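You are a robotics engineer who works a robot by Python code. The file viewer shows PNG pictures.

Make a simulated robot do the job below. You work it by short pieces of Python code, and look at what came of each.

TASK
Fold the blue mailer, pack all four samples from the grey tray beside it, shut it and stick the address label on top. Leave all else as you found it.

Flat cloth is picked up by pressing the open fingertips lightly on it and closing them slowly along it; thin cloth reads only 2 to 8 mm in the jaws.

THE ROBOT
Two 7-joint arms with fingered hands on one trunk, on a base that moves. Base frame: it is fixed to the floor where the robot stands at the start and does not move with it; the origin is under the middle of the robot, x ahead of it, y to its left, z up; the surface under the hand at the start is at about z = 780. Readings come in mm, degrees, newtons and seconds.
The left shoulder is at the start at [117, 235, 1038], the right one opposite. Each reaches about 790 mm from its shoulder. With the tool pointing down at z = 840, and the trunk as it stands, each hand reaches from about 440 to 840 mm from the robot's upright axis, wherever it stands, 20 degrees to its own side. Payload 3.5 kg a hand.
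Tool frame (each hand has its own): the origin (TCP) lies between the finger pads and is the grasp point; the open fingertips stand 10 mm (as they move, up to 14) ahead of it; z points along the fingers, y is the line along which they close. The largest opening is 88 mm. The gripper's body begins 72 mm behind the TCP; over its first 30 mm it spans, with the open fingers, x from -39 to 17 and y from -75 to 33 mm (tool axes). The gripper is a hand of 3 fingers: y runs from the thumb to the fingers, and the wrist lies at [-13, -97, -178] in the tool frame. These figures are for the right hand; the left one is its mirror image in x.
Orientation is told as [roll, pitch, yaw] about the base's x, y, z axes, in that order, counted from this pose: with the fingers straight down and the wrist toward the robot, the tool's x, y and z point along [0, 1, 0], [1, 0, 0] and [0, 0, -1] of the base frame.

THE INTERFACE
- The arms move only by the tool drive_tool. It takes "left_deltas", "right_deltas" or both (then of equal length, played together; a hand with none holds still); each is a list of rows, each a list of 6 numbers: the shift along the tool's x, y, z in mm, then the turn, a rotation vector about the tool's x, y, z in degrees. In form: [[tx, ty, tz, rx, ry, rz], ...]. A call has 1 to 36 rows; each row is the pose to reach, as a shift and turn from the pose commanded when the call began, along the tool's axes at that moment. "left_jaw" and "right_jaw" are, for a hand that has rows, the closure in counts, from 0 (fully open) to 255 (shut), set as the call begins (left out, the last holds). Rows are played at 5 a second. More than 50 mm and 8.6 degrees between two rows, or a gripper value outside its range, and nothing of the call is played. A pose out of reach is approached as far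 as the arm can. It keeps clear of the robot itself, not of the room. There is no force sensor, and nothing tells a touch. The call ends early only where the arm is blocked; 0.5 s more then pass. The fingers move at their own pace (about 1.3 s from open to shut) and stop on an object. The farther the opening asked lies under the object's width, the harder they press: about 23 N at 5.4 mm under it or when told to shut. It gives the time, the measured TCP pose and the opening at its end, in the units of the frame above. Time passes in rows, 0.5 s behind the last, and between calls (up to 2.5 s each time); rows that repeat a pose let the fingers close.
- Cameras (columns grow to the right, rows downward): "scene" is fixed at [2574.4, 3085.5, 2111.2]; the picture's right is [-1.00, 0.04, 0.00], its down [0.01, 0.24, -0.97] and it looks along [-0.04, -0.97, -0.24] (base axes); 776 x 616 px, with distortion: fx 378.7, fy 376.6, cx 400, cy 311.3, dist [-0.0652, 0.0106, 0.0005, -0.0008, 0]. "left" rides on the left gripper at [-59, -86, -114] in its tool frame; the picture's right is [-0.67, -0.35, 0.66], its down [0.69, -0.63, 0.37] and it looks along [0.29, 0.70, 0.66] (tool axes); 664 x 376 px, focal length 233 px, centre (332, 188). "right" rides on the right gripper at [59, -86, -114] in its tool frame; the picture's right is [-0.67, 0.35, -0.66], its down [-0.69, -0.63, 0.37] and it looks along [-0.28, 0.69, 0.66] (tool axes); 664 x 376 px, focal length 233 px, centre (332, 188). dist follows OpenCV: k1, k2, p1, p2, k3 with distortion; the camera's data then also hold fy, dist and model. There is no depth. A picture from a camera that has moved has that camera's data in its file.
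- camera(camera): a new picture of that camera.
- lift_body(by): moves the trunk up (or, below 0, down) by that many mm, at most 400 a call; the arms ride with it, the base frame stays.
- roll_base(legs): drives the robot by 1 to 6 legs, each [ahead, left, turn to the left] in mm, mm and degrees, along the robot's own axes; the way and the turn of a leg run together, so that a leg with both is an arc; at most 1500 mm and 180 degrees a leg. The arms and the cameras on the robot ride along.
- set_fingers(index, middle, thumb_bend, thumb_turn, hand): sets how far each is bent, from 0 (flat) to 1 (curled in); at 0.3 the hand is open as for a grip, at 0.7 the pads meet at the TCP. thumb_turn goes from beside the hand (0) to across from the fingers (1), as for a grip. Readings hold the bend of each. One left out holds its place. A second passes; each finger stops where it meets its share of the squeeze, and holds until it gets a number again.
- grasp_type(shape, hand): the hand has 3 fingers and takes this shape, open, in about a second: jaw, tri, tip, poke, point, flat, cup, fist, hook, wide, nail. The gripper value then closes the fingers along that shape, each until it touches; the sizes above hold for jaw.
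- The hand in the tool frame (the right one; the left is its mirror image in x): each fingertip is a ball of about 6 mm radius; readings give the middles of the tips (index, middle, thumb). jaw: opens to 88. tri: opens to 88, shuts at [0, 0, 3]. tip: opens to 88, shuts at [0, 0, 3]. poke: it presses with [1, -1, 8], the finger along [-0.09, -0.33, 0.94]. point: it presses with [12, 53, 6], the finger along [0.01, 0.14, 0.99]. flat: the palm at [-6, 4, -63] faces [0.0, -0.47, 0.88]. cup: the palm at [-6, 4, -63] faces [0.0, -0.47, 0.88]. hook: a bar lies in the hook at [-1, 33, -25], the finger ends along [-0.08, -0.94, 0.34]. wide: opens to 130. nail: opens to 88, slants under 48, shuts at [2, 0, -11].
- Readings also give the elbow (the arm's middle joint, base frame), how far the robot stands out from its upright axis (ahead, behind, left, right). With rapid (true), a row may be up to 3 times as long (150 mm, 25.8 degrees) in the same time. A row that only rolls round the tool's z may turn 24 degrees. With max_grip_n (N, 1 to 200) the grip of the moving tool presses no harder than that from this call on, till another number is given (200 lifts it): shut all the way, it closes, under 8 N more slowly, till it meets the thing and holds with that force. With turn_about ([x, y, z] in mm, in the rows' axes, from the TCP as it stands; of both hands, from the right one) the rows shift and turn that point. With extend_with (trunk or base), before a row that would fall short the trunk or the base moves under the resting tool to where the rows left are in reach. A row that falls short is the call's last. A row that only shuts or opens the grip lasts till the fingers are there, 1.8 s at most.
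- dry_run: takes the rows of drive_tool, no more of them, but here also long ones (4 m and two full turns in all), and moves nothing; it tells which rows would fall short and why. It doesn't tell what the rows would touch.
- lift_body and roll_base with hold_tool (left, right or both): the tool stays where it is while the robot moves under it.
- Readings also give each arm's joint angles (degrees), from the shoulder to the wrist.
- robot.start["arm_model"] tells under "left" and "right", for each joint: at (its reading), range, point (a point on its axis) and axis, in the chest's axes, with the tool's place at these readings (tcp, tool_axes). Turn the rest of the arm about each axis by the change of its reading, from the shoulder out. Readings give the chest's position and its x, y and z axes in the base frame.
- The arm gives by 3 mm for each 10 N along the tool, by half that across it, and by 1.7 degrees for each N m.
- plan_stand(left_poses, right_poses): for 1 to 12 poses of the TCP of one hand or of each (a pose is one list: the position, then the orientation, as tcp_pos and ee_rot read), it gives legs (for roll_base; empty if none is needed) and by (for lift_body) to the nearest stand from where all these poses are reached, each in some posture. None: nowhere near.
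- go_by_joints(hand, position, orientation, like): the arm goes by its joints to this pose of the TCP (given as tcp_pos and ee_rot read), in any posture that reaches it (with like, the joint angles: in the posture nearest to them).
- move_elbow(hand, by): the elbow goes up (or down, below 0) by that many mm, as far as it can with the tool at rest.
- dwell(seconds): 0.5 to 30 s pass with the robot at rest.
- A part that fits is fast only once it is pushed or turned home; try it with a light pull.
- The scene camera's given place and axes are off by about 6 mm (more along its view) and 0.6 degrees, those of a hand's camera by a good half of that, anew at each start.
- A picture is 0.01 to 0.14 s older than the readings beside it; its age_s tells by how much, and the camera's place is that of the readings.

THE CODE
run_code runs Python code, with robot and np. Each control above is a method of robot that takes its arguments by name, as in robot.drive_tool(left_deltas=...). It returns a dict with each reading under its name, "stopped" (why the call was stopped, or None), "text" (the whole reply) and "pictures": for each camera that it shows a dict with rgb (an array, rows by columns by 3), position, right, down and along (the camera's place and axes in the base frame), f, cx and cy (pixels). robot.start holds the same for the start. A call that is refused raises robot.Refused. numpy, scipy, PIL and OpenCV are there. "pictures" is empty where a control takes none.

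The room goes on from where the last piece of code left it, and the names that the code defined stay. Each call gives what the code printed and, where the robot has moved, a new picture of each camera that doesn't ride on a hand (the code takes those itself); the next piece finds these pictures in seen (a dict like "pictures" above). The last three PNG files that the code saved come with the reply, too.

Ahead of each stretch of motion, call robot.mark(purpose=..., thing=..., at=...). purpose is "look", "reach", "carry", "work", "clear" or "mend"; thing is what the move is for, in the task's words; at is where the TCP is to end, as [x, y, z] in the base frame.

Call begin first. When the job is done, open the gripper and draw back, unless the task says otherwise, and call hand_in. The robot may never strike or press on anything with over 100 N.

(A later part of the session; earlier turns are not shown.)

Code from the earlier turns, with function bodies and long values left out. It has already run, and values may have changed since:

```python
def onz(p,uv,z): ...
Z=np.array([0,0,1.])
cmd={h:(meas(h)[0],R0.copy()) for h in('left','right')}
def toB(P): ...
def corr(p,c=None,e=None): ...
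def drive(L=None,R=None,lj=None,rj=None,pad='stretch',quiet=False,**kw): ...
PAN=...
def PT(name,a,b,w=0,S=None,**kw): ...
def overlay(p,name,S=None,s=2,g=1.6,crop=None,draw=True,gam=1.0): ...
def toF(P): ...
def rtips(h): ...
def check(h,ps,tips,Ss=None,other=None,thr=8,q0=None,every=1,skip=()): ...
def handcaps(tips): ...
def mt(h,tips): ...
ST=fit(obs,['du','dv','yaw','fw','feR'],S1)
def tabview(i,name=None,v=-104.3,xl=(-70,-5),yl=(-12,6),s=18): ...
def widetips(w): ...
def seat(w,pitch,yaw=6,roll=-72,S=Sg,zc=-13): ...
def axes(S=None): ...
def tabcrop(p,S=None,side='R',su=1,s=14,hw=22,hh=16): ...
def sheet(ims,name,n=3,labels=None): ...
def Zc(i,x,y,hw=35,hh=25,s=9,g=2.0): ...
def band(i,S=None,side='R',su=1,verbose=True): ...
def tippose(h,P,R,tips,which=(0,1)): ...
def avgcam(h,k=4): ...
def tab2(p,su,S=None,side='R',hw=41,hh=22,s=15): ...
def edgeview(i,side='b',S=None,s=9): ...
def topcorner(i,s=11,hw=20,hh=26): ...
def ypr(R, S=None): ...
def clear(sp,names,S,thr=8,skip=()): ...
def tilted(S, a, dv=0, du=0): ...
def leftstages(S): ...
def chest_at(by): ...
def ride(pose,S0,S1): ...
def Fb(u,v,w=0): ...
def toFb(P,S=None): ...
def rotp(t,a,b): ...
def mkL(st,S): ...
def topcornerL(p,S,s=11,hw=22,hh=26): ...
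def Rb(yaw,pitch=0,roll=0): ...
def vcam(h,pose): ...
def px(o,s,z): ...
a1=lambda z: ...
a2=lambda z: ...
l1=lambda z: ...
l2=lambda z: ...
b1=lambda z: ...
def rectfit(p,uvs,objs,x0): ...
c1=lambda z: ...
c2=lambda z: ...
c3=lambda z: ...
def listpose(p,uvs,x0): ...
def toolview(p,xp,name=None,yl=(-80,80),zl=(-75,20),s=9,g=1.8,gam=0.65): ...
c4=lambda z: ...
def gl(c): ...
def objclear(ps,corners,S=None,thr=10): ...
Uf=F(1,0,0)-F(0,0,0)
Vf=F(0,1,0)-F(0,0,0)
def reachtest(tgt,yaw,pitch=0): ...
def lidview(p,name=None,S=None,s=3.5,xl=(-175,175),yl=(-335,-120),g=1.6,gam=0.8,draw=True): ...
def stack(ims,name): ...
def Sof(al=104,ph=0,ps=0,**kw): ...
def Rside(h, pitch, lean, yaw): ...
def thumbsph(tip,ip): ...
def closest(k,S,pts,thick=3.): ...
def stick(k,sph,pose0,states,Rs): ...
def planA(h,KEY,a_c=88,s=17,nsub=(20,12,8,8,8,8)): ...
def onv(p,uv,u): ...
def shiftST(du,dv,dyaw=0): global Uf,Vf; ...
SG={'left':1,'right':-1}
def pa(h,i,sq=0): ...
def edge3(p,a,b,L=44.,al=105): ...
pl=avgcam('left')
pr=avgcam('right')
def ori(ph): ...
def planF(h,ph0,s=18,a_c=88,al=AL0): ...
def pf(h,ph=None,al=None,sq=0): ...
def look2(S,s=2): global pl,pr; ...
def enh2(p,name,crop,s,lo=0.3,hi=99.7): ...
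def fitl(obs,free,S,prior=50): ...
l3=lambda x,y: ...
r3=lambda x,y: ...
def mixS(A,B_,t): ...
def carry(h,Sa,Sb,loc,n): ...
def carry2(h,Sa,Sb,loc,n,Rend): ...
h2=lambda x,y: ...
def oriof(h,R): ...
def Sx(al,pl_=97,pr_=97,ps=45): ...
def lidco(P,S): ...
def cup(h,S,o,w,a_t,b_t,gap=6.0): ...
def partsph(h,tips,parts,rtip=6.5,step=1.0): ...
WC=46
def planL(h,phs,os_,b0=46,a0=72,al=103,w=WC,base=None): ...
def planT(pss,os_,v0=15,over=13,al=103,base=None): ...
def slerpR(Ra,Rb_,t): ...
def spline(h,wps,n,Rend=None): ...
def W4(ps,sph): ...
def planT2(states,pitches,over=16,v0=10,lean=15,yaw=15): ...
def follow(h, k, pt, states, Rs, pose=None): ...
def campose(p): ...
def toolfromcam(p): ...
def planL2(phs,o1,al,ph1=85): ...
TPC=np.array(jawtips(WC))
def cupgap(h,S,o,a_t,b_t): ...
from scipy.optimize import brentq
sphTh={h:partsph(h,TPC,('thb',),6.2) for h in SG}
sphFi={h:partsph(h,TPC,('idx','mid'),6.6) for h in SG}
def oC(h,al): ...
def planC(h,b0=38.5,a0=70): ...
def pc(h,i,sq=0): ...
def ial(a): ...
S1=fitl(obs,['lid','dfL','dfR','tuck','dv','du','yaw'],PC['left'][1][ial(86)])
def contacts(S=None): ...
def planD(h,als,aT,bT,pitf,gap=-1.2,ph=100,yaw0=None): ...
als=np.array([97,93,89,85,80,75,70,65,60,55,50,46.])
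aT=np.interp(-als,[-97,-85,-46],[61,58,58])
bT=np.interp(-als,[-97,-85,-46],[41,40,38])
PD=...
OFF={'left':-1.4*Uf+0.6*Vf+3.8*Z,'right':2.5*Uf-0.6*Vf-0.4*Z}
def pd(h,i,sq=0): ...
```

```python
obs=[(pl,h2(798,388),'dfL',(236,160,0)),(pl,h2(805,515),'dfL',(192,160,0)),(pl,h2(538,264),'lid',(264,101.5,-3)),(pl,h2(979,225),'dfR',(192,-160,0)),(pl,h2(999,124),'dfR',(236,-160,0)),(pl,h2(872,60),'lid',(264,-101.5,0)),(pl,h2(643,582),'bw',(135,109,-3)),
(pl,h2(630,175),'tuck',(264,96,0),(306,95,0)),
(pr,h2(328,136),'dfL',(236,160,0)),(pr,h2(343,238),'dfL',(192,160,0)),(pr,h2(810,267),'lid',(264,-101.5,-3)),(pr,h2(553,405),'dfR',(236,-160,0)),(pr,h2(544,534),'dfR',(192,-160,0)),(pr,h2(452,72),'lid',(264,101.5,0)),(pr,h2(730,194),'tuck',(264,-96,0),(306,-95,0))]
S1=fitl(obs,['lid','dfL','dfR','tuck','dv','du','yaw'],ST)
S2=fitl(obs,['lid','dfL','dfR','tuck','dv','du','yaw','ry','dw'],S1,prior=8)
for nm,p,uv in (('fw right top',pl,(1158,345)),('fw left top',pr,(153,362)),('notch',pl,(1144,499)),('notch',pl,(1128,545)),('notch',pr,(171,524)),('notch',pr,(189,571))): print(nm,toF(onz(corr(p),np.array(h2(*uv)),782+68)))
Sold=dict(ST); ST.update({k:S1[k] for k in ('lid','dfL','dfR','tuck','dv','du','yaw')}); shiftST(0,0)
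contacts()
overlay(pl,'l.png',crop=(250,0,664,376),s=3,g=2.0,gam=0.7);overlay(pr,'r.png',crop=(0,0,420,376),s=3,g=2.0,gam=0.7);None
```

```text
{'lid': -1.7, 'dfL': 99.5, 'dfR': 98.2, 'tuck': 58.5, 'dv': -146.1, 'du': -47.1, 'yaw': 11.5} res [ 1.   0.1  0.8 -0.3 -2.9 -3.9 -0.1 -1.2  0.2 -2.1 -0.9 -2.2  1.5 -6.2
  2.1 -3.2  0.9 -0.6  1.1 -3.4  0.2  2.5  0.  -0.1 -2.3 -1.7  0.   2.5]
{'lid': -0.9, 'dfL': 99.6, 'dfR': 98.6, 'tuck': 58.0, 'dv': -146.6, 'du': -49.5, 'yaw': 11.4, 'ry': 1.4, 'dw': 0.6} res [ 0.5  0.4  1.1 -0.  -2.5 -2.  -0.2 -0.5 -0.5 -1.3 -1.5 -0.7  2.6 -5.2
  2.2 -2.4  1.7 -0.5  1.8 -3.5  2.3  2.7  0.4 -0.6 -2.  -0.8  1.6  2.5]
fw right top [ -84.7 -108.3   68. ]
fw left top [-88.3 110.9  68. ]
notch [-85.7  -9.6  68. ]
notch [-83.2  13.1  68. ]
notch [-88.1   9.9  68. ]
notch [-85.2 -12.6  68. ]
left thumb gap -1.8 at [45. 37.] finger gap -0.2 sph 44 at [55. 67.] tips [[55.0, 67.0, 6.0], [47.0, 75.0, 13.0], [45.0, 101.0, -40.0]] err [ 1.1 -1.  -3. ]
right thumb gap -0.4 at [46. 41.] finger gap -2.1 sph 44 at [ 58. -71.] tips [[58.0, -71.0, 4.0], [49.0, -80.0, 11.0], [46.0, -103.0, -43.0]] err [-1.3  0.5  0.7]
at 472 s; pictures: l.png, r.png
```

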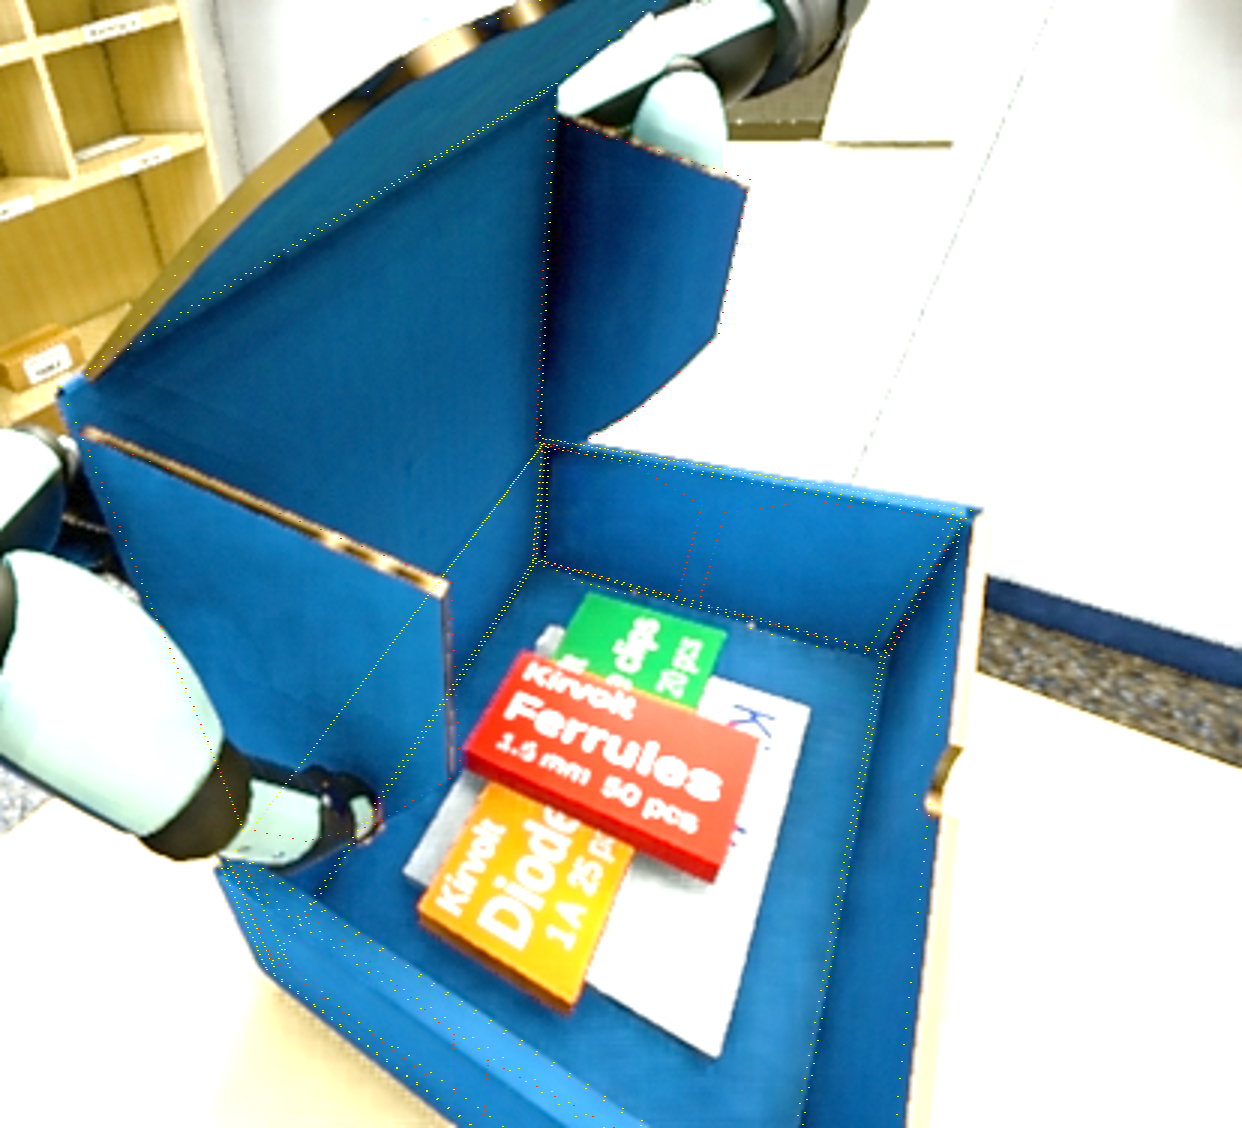

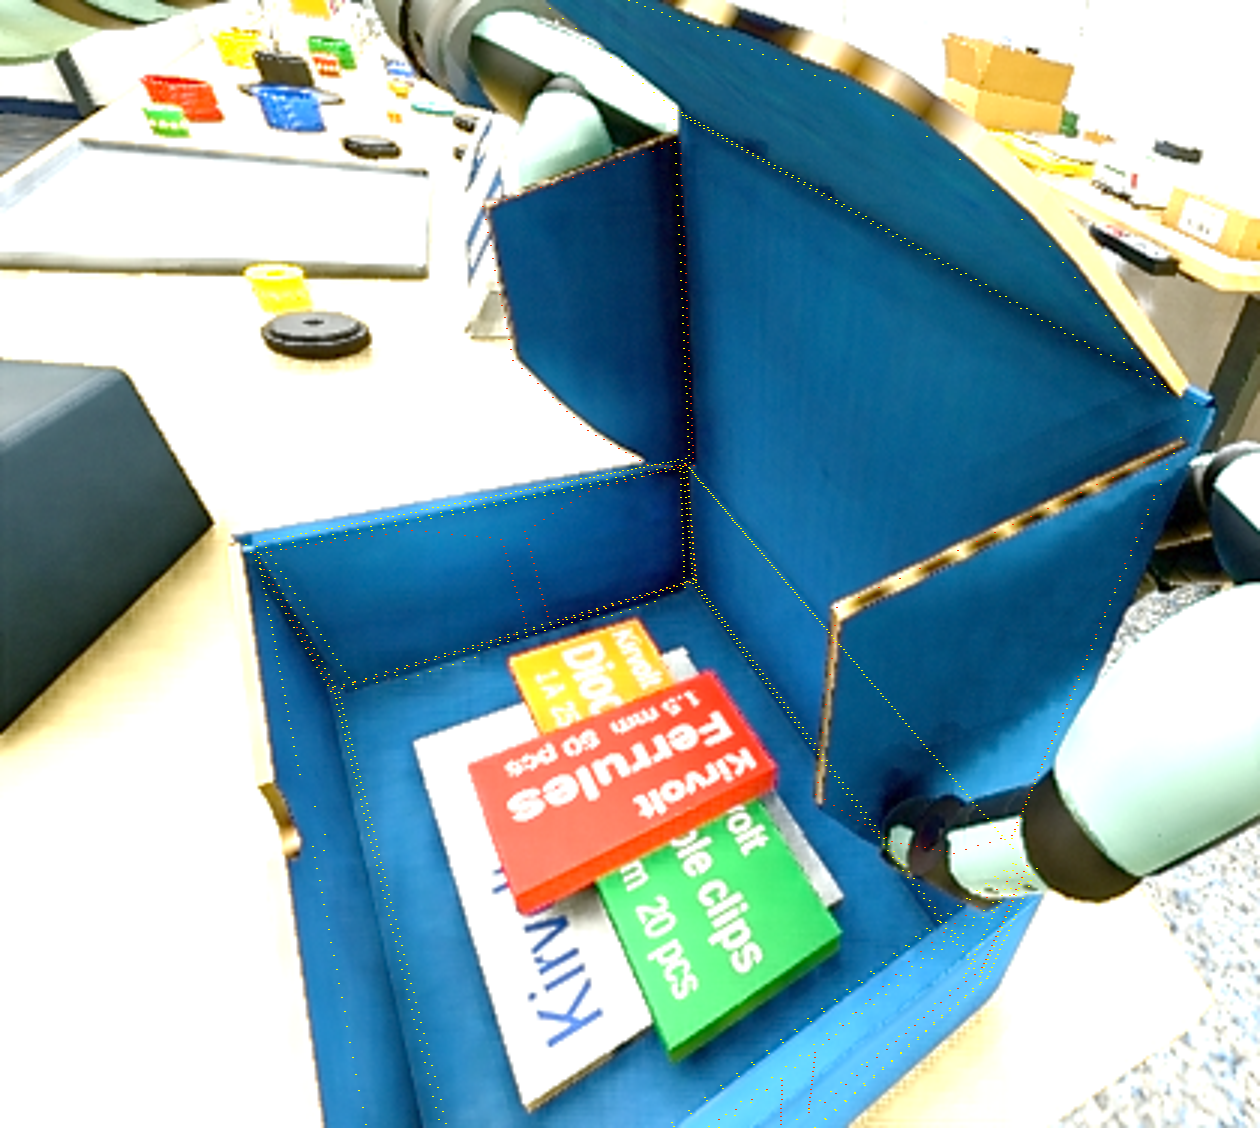

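```python
def planD(h,als,aT,bT,phs,pitf,gap=-1.2):
    out=[];sts=[];os=[]
    for al,a_,b_,ph in zip(als,aT,bT,phs):
        S=dict(ST,lid=90-al,dfL=ph,dfR=ph)
        def g(y):
            ps=cup(h,S,(pitf(al),35,y),WC,a_,b_,gap=5.6); return min(lidco(ps[0]+ps[1]@t,S)[2] for t in mt(h,TPC)[:2])-6.1-gap
        y=brentq(g,5,75); o=(pitf(al),35,y); out.append(cup(h,S,o,WC,a_,b_,gap=5.6)); sts.append(S); os.append(np.round(o))
    return out,sts,os
als=np.array([91.7,91,88,85,82,78,74,70,65,60,55,50]); phsD=np.array([99,102,104,106,108,110,112,114,116,117,118,118])
aT=np.interp(-als,[-91.7,-78,-46],[45,43,43]); bT=np.interp(phsD,[99,118],[38,37])
PD={'left':planD('left',als,aT,bT,phsD,lambda a:np.interp(a,[50,65,92],[14,9,8])),'right':planD('right',als,aT+1,bT+3,phsD-1,lambda a:np.interp(a,[50,65,92],[15,11,10]))}
for h in SG:
    print(h,'now',toF(toolfromcam(pl if h=='left' else pr)[0]),oriof(h,cmd[h][1]))
    for ps,S,o in zip(*PD[h]): print('  ',90-S['lid'],o,toF(ps[0]),'idx',lidco(ps[0]+ps[1]@mt(h,TPC)[0],S).round(),'thumb',toF(ps[0]+ps[1]@TPC[2]))
    check(h,PD[h][0],TPC,Ss=PD[h][1],thr=6,every=3)
```

```text
left now [ 54.8  86.5 119.2] [ 7.5 35.  37.1]
   91.7 [ 8. 35. 37.] [ 53.8  88.4 119.2] idx [56. 69.  5.] thumb [ 28.6 103.1 114.1]
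   91.0 [ 8. 35. 38.] [ 53.3  86.3 118.6] idx [55. 66.  5.] thumb [ 28.2 101.1 113.6]
   88.0 [ 8. 35. 39.] [ 50.8  84.5 116.2] idx [52. 64.  5.] thumb [ 26.   99.7 111.1]
   85.0 [ 8. 35. 39.] [ 48.6  82.8 113.7] idx [50. 62.  5.] thumb [ 24.   98.4 108.5]
   82.0 [ 8. 35. 40.] [ 46.7  81.2 111.1] idx [47. 60.  5.] thumb [ 22.3  97.1 105.9]
   78.0 [ 9. 35. 41.] [ 44.3  79.7 107.5] idx [43. 59.  5.] thumb [ 20.1  95.8 102.2]
   74.0 [ 9. 35. 41.] [ 42.2  78.2 104.3] idx [40. 57.  5.] thumb [18.2 94.6 99. ]
   70.0 [ 9. 35. 42.] [ 40.5  76.9 101.1] idx [38. 56.  5.] thumb [16.4 93.3 95.7]
   65.0 [ 9. 35. 42.] [38.7 75.8 96.9] idx [34. 55.  5.] thumb [14.6 92.1 91.5]
   60.0 [11. 35. 42.] [37.  75.5 93.1] idx [31. 54.  5.] thumb [12.9 91.5 87. ]
   55.0 [12. 35. 42.] [35.8 75.3 89.2] idx [28. 55.  5.] thumb [11.7 90.8 82.4]
   50.0 [14. 35. 42.] [35.1 76.1 85.1] idx [25. 56.  5.] thumb [10.6 90.8 77.6]
0 [84, 42, -38, 78, 106, -69, 43]  ez 935 {'idx-lid': -0.6, 'palm-lid': 0.2, 'thb-dfL': 0.1, 'idx-dfL': 5.7, 'palm-dfL': 0.2} 
3 [84, 41, -37, 78, 107, -70, 40]  ez 931 {'idx-lid': -0.6, 'palm-lid': 4.1, 'thb-dfL': 0.1, 'palm-dfL': 4.1} 
6 [82, 41, -37, 78, 107, -69, 38]  ez 924 {'thb-lid': 3.2, 'idx-lid': -0.6, 'mid-lid': 4.6, 'thb-dfL': 0.1} 
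9 [80, 41, -37, 81, 104, -66, 38]  ez 912 {'thb-lid': -0.3, 'idx-lid': -0.6, 'mid-lid': 2.1, 'thb-dfL': -0.3} 
11 [77, 41, -37, 85, 99, -61, 40]  ez 899 {'thb-lid': 1.9, 'idx-lid': -0.6, 'mid-lid': 0.1, 'thb-dfL': 0.1} 
right now [ 52.  -89.8 120.5] [10.  35.  35.1]
   91.7 [10. 35. 32.] [ 52.1 -91.4 121.1] idx [ 58. -74.   5.] thumb [  25.7 -103.3  115.2]
   91.0 [10. 35. 33.] [ 51.6 -89.  120.5] idx [ 58. -71.   5.] thumb [  25.3 -101.2  114.6]
   88.0 [10. 35. 34.] [ 49.  -87.  117.9] idx [ 55. -69.   5.] thumb [ 23.  -99.7 112. ]
   85.0 [10. 35. 36.] [ 46.8 -85.1 115.2] idx [ 52. -66.   5.] thumb [ 21.  -98.3 109.3]
   82.0 [10. 35. 37.] [ 44.7 -83.3 112.5] idx [ 49. -64.   5.] thumb [ 19.2 -96.9 106.4]
   78.0 [11. 35. 37.] [ 42.3 -81.5 108.6] idx [ 45. -62.   5.] thumb [ 17.  -95.5 102.6]
   74.0 [11. 35. 38.] [ 40.2 -79.9 105.3] idx [ 42. -60.   5.] thumb [ 15.1 -94.1  99.2]
   70.0 [11. 35. 39.] [ 38.4 -78.4 101.9] idx [ 39. -59.   5.] thumb [ 13.4 -92.8  95.7]
   65.0 [11. 35. 38.] [ 36.7 -77.1  97.4] idx [ 35. -57.   5.] thumb [ 11.6 -91.4  91.2]
   60.0 [12. 35. 39.] [ 35.1 -76.8  93.2] idx [ 32. -57.   5.] thumb [  9.9 -90.8  86.4]
   55.0 [14. 35. 38.] [ 34.1 -76.7  89. ] idx [ 29. -58.   5.] thumb [  8.7 -90.1  81.6]
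   50.0 [15. 35. 37.] [ 33.5 -77.9  84.5] idx [ 25. -60.   5.] thumb [  7.8 -90.1  76.6]
0 [85, 62, -49, 74, 135, -65, 17]  ez 980 {'idx-lid': -0.6, 'palm-lid': -0.0, 'thb-dfR': 0.1, 'idx-dfR': 3.2, 'palm-dfR': -0.0} 
3 [84, 61, -48, 74, 137, -66, 15]  ez 975 {'idx-lid': -0.6, 'mid-lid': 5.6, 'palm-lid': 2.3, 'thb-dfR': 0.1, 'palm-dfR': 2.3} 
6 [83, 60, -48, 74, 138, -67, 13]  ez 968 {'idx-lid': -0.6, 'mid-lid': 4.2, 'thb-dfR': 0.1} 
9 [80, 61, -47, 77, 136, -63, 11]  ez 959 {'thb-lid': 1.3, 'idx-lid': -0.6, 'mid-lid': 1.6, 'thb-dfR': 0.1} 
11 [77, 63, -46, 82, 132, -56, 12]  ez 952 {'thb-lid': 2.0, 'idx-lid': -0.6, 'mid-lid': -0.5, 'thb-dfR': 0.1}
at 472 s; pictures: none, as the robot has not moved
```

```python
als=np.array([91.7,90,87,84,80,76,72,67,62,57,52,47]); phsD=np.array([94,97,99.5,102,104.5,107,109,111,113,114,115,115])
aT=np.interp(-als,[-91.7,-72,-46],[80,74,72]); bT=np.interp(phsD,[94,115],[37,35])
pitf=lambda a:np.interp(a,[47,62,92],[17,10,8])
PD={'left':planD('left',als,aT,bT,phsD,pitf),'right':planD('right',als,aT,bT,phsD,lambda a:pitf(a)+2)}
RS={}
for h in SG:
    for ps,S,o in list(zip(*PD[h]))[::2]: print('  ',90-S['lid'],o,toF(ps[0]),'idx',lidco(ps[0]+ps[1]@mt(h,TPC)[0],S).round(),'thumb',toF(ps[0]+ps[1]@TPC[2]))
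    check(h,PD[h][0],TPC,Ss=PD[h][1],thr=5,every=3)
    p0=toolfromcam(pl if h=='left' else pr)[0]; p1,R1=PD[h][0][0]; R0h=cmd[h][1]
    RS[h]=[(p0+(p1-p0)*t+SG[h]*o_*Vf+b_*Uf,slerpR(R0h,R1,t)) for t,o_,b_ in ((0.03,8,2),(0.3,14,4),(0.7,15,4),(0.97,10,2),(1,4,0.7))]
    check(h,RS[h],TPC,Ss=[dict(ST,dfL=x,dfR=x) for x in (87,77,74,80,88)],thr=5)
```

```text
91.7 [ 8. 35. 39.] [ 55.6  91.  154.1] idx [91. 70.  5.] thumb [ 30.9 106.5 149.1]
   87.0 [ 8. 35. 41.] [ 48.9  86.9 149.7] idx [86. 66.  5.] thumb [ 24.7 103.  144.5]
   80.0 [ 9. 35. 43.] [ 40.3  83.1 142.3] idx [79. 61.  5.] thumb [ 16.5  99.8 136.9]
   72.0 [ 9. 35. 44.] [ 32.2  80.  132.8] idx [71. 58.  5.] thumb [  8.8  97.1 127.2]
   62.0 [10. 35. 44.] [ 23.9  77.8 121.9] idx [63. 56.  5.] thumb [  0.4  94.7 116.1]
   52.0 [15. 35. 46.] [ 17.1  77.1 111.3] idx [58. 56.  5.] thumb [ -6.1  93.6 103.6]
0 [88, 43, -37, 75, 111, -74, 42]  ez 956 {'idx-lid': -0.6, 'thb-dfL': 0.1} 
3 [87, 42, -37, 77, 112, -74, 40]  ez 949 {'idx-lid': -0.6, 'thb-dfL': 0.1} 
6 [84, 42, -37, 80, 111, -72, 39]  ez 937 {'thb-lid': 4.4, 'idx-lid': -0.6, 'mid-lid': 4.6, 'thb-dfL': 0.1} 
9 [80, 43, -36, 86, 106, -68, 40]  ez 918 {'thb-lid': 3.2, 'idx-lid': -0.6, 'mid-lid': 1.8, 'thb-dfL': 0.1} 
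11 [76, 43, -34, 90, 102, -62, 38]  ez 900 {'idx-lid': -0.6, 'mid-lid': 0.0, 'thb-dfL': 0.1} 
0 [84, 43, -37, 77, 108, -71, 41]  ez 937 {'idx-lid': 2.2, 'thb-dfL': -1.4} 
1 [85, 43, -37, 76, 110, -72, 40]  ez 942 {'idx-lid': 4.0, 'thb-dfL': -0.1} 
2 [87, 44, -36, 75, 112, -74, 40]  ez 950 {'idx-lid': 3.6, 'thb-dfL': 1.0} 
3 [88, 44, -36, 75, 112, -75, 41]  ez 955 {'idx-lid': 1.4, 'thb-dfL': 1.0} 
4 [88, 43, -37, 75, 112, -74, 41]  ez 956 {'idx-lid': 0.1, 'thb-dfL': 0.2} 
   91.7 [10. 35. 40.] [ 55.6 -91.3 154.9] idx [ 92. -71.   5.] thumb [  30.9 -106.5  149.1]
   87.0 [10. 35. 42.] [ 48.9 -87.  150.5] idx [ 87. -66.   5.] thumb [  24.7 -103.   144.5]
   80.0 [11. 35. 44.] [ 40.1 -83.1 143.1] idx [ 80. -62.   5.] thumb [ 16.5 -99.8 136.9]
   72.0 [11. 35. 46.] [ 32.  -79.9 133.6] idx [ 73. -58.   5.] thumb [  8.8 -97.1 127.2]
   62.0 [12. 35. 46.] [ 23.5 -77.6 122.7] idx [ 65. -56.   5.] thumb [  0.4 -94.7 116.1]
   52.0 [17. 35. 49.] [ 16.5 -76.7 112.1] idx [ 60. -55.   5.] thumb [ -6.1 -93.6 103.6]
0 [91, 58, -48, 63, 144, -79, 14]  ez 995 {'idx-lid': -0.6, 'thb-dfR': 0.1} 
3 [89, 58, -47, 66, 145, -79, 12]  ez 989 {'idx-lid': -0.6, 'thb-dfR': 0.1} 
6 [86, 59, -46, 69, 145, -77, 10]  ez 979 {'idx-lid': -0.6, 'mid-lid': 4.8, 'thb-dfR': 0.1} 
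9 [81, 61, -45, 75, 144, -72, 7]  ez 964 {'thb-lid': 3.7, 'idx-lid': -0.6, 'mid-lid': 2.1, 'thb-dfR': 0.1} 
11 [77, 61, -42, 79, 143, -67, 3]  ez 949 {'idx-lid': -0.6, 'mid-lid': 0.3, 'thb-dfR': 0.1} 
0 [86, 61, -48, 70, 139, -70, 14]  ez 979 {'idx-lid': 0.5, 'thb-dfR': -0.0} 
1 [87, 60, -48, 66, 141, -74, 13]  ez 983 {'idx-lid': 2.8, 'thb-dfR': 0.5} 
2 [89, 59, -47, 63, 144, -78, 12]  ez 990 {'idx-lid': 3.1, 'thb-dfR': 1.2} 
3 [91, 58, -48, 62, 145, -80, 13]  ez 995 {'idx-lid': 1.4, 'thb-dfR': 1.0} 
4 [91, 58, -48, 63, 144, -79, 13]  ez 995 {'idx-lid': 0.1, 'thb-dfR': 0.2}
at 472 s; pictures: none, as the robot has not moved
```

```python
OFF={'left':-1.2*Uf+0.8*Vf+2.5*Z,'right':1.5*Uf-0.4*Vf-0.8*Z}
robot.mark(purpose='mend',thing='lid of the blue mailer',at=[float(x) for x in pd('right',5)[0]])
drive(L=[(p_+OFF['left'],R_) for p_,R_ in RS['left']]+[pd('left',i) for i in range(6)],R=[(p_+OFF['right'],R_) for p_,R_ in RS['right']]+[pd('right',i) for i in range(6)])
print(rtips('left').round(1),rtips('right').round(1))
look2(PD['left'][1][5])
```

```text
{"left joints allow a turn about the tool's z of": [60.0, -120.0], "right joints allow a turn about the tool's z of": [130.0, -40.0]}
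t 474.6
left B [-27.9 -59.8 137.2] err(B) [ 1.5 -1.1 -2.9] aerr [0.1 0.2 0.2] w 46.2 tips [[-4.6, -76.3, 140.5], [0.8, -67.5, 133.5], [-55.5, -48.9, 132.1]] q [86.0, 42.0, -37.0, 80.0, 111.0, -73.0, 41.0] elb [409.0, 340.0, 944.0]
right B [   2.5 -219.1  138.4] err(B) [-3.2 -0.4  0.7] aerr [-0.1  0.1 -0.1] w 46.0 tips [[16.7, -193.1, 143.2], [25.3, -198.9, 134.6], [-16.6, -240.5, 131.7]] q [87.0, 60.0, -46.0, 70.0, 144.0, -78.0, 12.0] elb [376.0, -413.0, 986.0]
[[  3.5  28.4   2.8]
 [ -9.   28.4   2.6]
 [  1.3 -30.    2.6]] [[  5.   29.4   3.3]
 [ -8.4  29.2   4.3]
 [ -0.6 -29.4   2.2]]
[  1.3 -30.    2.6] [ -0.6 -29.4   2.2]
[11.2, 96.9, 132.1] [11.1, -98.6, 131.7]
at 475 s; pictures: scene, l.png, r.png
```

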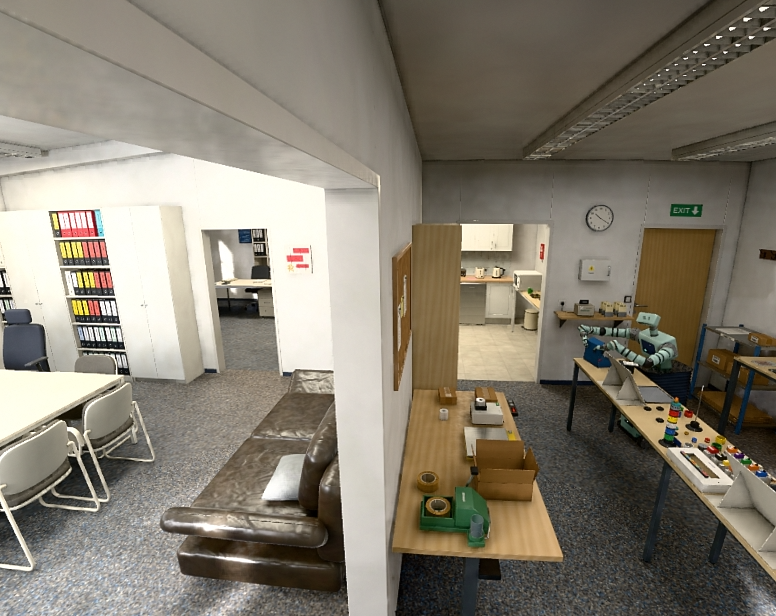

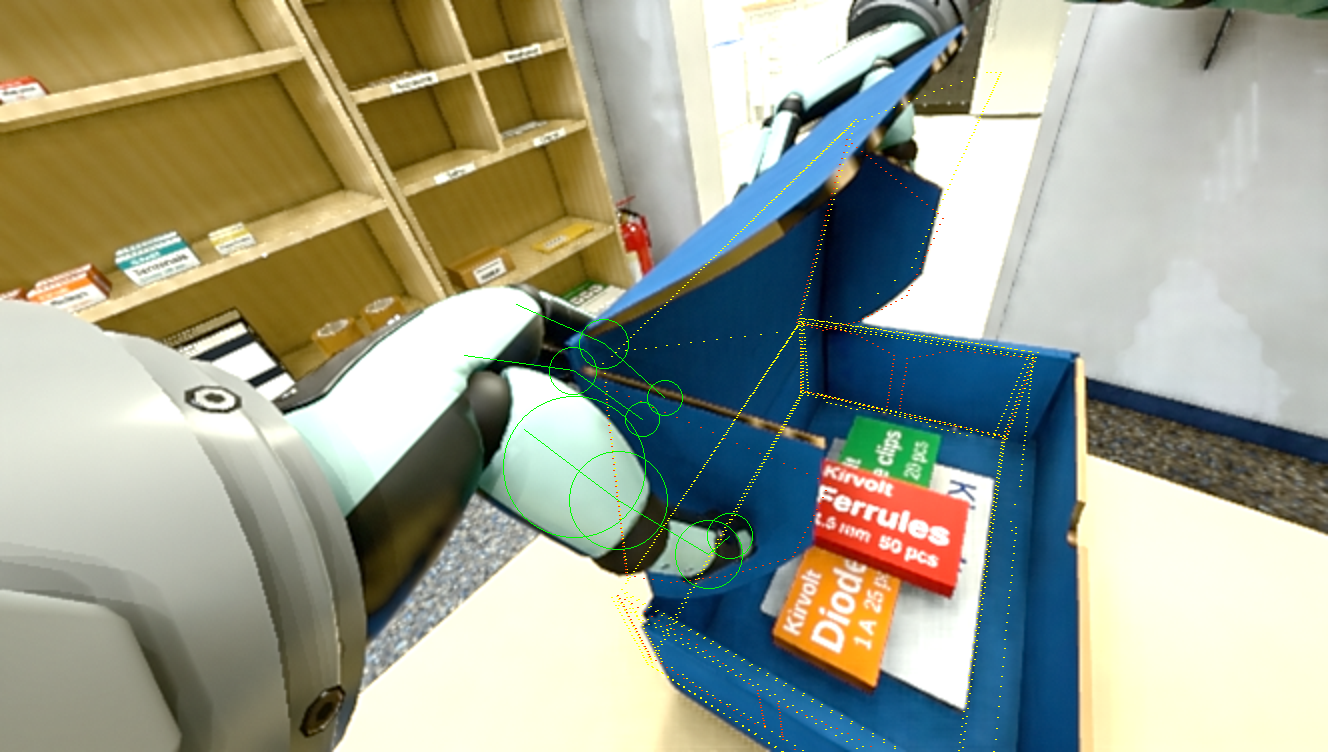

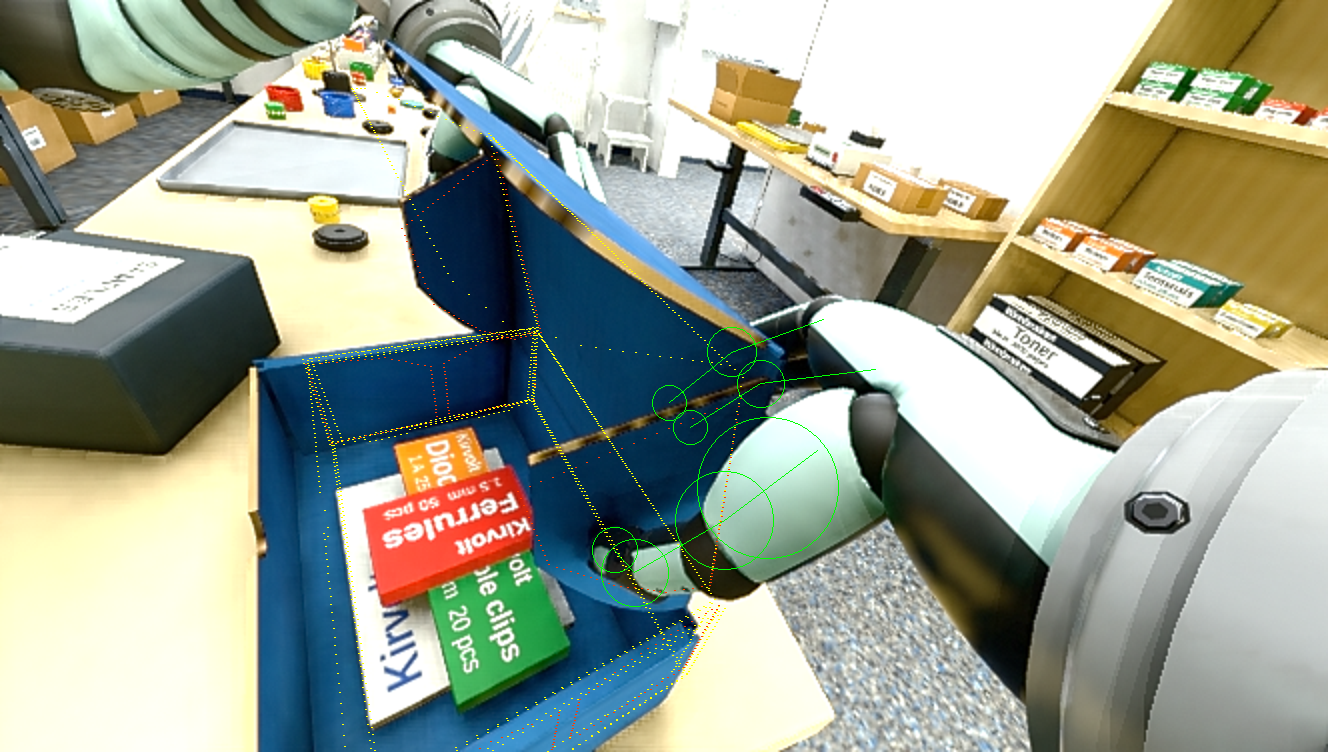

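```python
obs=[(pl,h2(825,443),'dfL',(236,160,0)),(pl,h2(566,347),'lid',(264,101.5,-3)),(pl,h2(922,273),'dfR',(192,-160,0)),(pl,h2(941,186),'dfR',(236,-160,0)),(pl,h2(642,622),'bw',(135,109,-3)),(pl,h2(1085,358),'fw',(-135,-109,-3)),
(pl,h2(690,280),'tuck',(264,96,0),(306,95,0)),
(pr,h2(402,203),'dfL',(236,160,0)),(pr,h2(416,282),'dfL',(192,160,0)),(pr,h2(786,357),'lid',(264,-101.5,-3)),(pr,h2(528,460),'dfR',(236,-160,0)),(pr,h2(698,626),'bw',(135,-109,-3)),(pr,h2(690,311),'tuck',(264,-96,0),(306,-95,0)),(pr,h2(250,367),'fw',(-135,109,-3))]
print(PAN['fw'])
S1=fitl(obs,['lid','dfL','dfR','tuck','dv','du','yaw','fw'],ST)
S2=fitl(obs,['lid','dfL','dfR','tuck','dv','du','yaw','fw','bw','ry','dw'],S1,prior=8)
Sold=dict(ST); ST.update({k:S1[k] for k in ('lid','dfL','dfR','tuck','dv','du','yaw')}); shiftST(0,0)
contacts()
print([toB(PT('floor',a,b,-2)).round().tolist() for a,b in ((70,113),(-73,113),(-73,-113),(70,-113))])
print('disp',[toB(onz(corr(pr),np.array(h2(*x)),780)).round() for x in ((280,342),(165,455))])
overlay(pl,'l.png',crop=(290,260,400,350),s=10,g=2.6,gam=0.7,draw=False);overlay(pr,'r.png',crop=(270,260,380,350),s=10,g=2.6,gam=0.7,draw=False);None
```

```text
('floor', (-66, 0), (0, 1), [(-66, 109), (-134, 109), (-134, 11), (-126, 7), (-123, 0), (-126, -7), (-134, -11), (-134, -109), (-66, -109)])
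{'lid': 2.8, 'dfL': 107.5, 'dfR': 105.4, 'tuck': 59.0, 'dv': -149.7, 'du': -63.0, 'yaw': 12.0, 'fw': 86.9} res [ 1.2 -0.1 -1.4 -2.5  1.2  0.6  1.5  0.5  1.2 -4.6  0.   0.6 -1.  -0.9
 -1.3  0.2  2.1 -0.4 -1.4  0.7 -0.6 -1.3 -3.2 -1.3  0.3  0.7]
{'lid': 3.4, 'dfL': 107.6, 'dfR': 105.5, 'tuck': 58.4, 'dv': -150.1, 'du': -65.0, 'yaw': 12.0, 'fw': 87.9, 'bw': 89.6, 'ry': 0.8, 'dw': -0.3} res [ 0.5  0.5 -1.5 -0.7  1.1  1.2  0.8  1.2  2.1 -3.5  0.2 -0.  -0.8 -0.4
 -0.6  0.2  2.7 -0.3  0.3  1.4 -0.1 -2.2 -2.2 -1.1  0.2  0.1]
left thumb gap -2.0 at [65. 33.] finger gap 0.6 sph 44 at [73. 58.] tips [[73.0, 58.0, 7.0], [64.0, 66.0, 14.0], [65.0, 97.0, -36.0]] err [ 0.8 -2.3 -3.4]
right thumb gap -0.4 at [66. 37.] finger gap -3.0 sph 44 at [ 75. -60.] tips [[75.0, -60.0, 3.0], [66.0, -68.0, 11.0], [66.0, -99.0, -40.0]] err [-4.  -0.2  0.1]
[[-18.0, -25.0, -2.0], [-158.0, -54.0, -2.0], [-111.0, -275.0, -2.0], [29.0, -246.0, -2.0]]
disp [array([-183.,   69.,   -2.]), array([-216.,  -45.,   -2.])]
at 475 s; pictures: l.png, r.png
```

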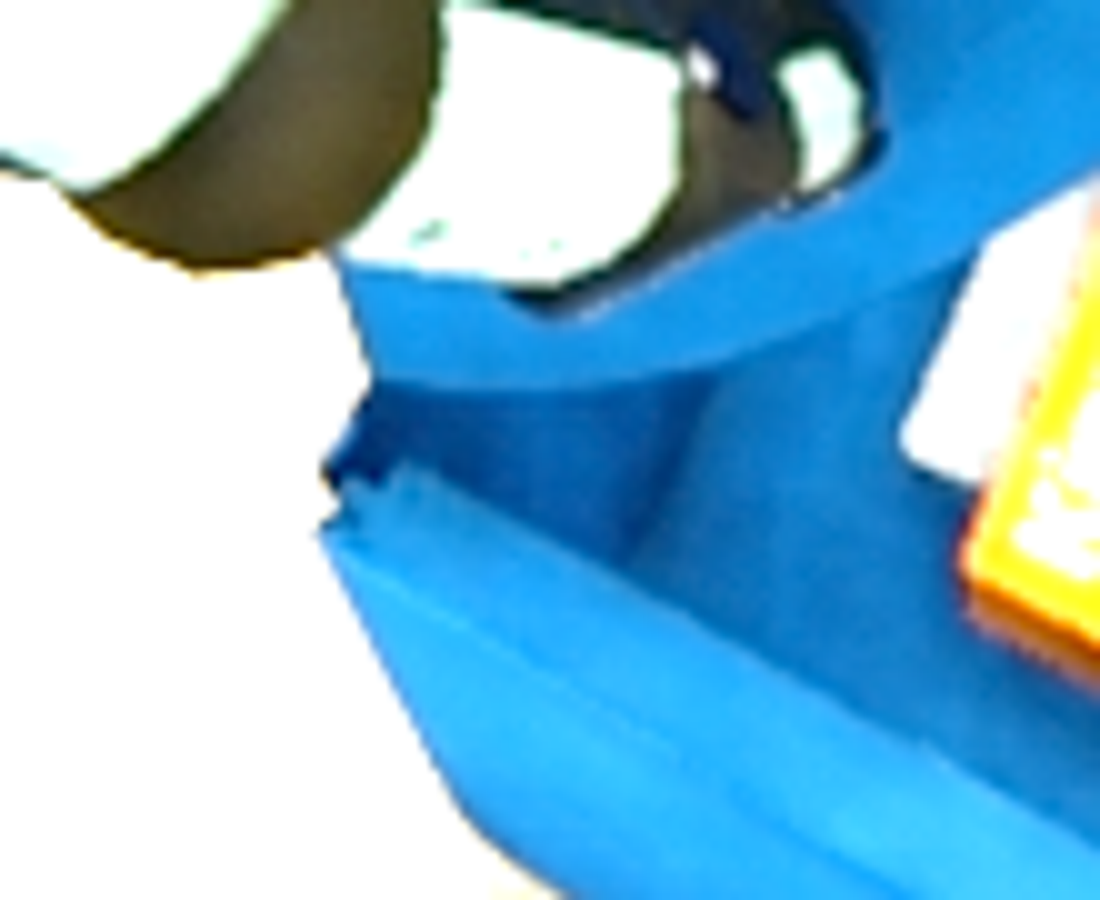

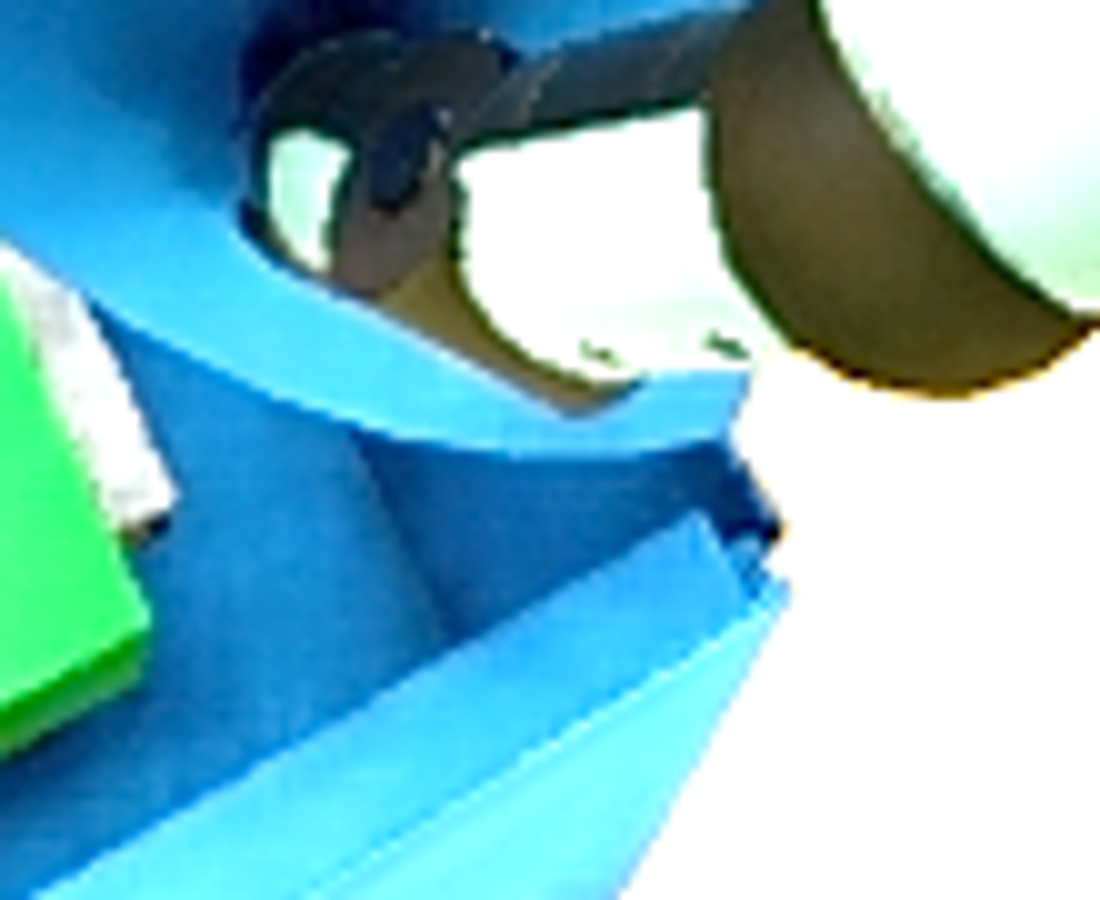

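```python
def partgaps(h,ps,S,panels=('lid','tuck')):
    M=np.array([-1,1,1.]) if h=='left' else np.ones(3); out=[]
    for j,(n,a,b,r) in enumerate(handcaps(TPC)):
        if n in('wrist','flange','cam'): continue
        sph=np.array([np.r_[x*M,r] for x in np.linspace(a,b,25)])
        for k in panels:
            g=closest(k,S,W4(ps,sph))
            if g[0]<14: out.append((n+str(j),k,round(g[0],1),(g[2][:2]-[135,0]).round().tolist(),np.array([g[3]@Uf,g[3]@Vf,g[3][2]]).round(2).tolist()))
    return out
for h,p in (('left',pl),('right',pr)):
    ps=toolfromcam(p); print(h,oriof(h,ps[1]))
    for x in partgaps(h,ps,ST): print('   ',x)
overlay(pl,'l.png',crop=(220,120,400,320),s=5,g=2.0,gam=0.7,draw=False);overlay(pr,'r.png',crop=(270,120,450,320),s=5,g=2.0,gam=0.7,draw=False);None
```

```text
left [ 8.9 35.  43.7]
    ('palm2', 'lid', np.float64(4.8), [129.0, 102.0], [0.86, 0.34, 0.37])
    ('palm2', 'tuck', np.float64(7.2), [129.0, 96.0], [0.88, 0.43, 0.22])
    ('idx5', 'lid', np.float64(0.7), [73.0, 58.0], [1.0, 0.0, 0.05])
    ('mid7', 'lid', np.float64(8.4), [64.0, 66.0], [1.0, 0.0, 0.05])
    ('thb8', 'lid', np.float64(7.6), [120.0, 102.0], [-0.38, 0.92, -0.02])
    ('thb8', 'tuck', np.float64(13.3), [132.0, 96.0], [-0.11, 0.98, -0.16])
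    ('thb9', 'lid', np.float64(11.9), [113.0, 102.0], [-0.53, 0.85, -0.03])
right [10.8 34.9 44.2]
    ('palm2', 'lid', np.float64(1.8), [129.0, -102.0], [0.87, -0.26, 0.41])
    ('palm2', 'tuck', np.float64(4.1), [129.0, -96.0], [0.9, -0.38, 0.23])
    ('idx4', 'lid', np.float64(9.4), [129.0, -95.0], [0.99, 0.0, 0.12])
    ('idx4', 'tuck', np.float64(10.0), [129.0, -96.0], [0.99, -0.04, 0.12])
    ('idx5', 'lid', np.float64(-2.9), [75.0, -60.0], [1.0, 0.0, 0.05])
    ('mid7', 'lid', np.float64(4.9), [66.0, -68.0], [1.0, 0.0, 0.05])
    ('thb8', 'lid', np.float64(12.7), [124.0, -102.0], [-0.43, -0.9, -0.02])
at 475 s; pictures: l.png, r.png
```

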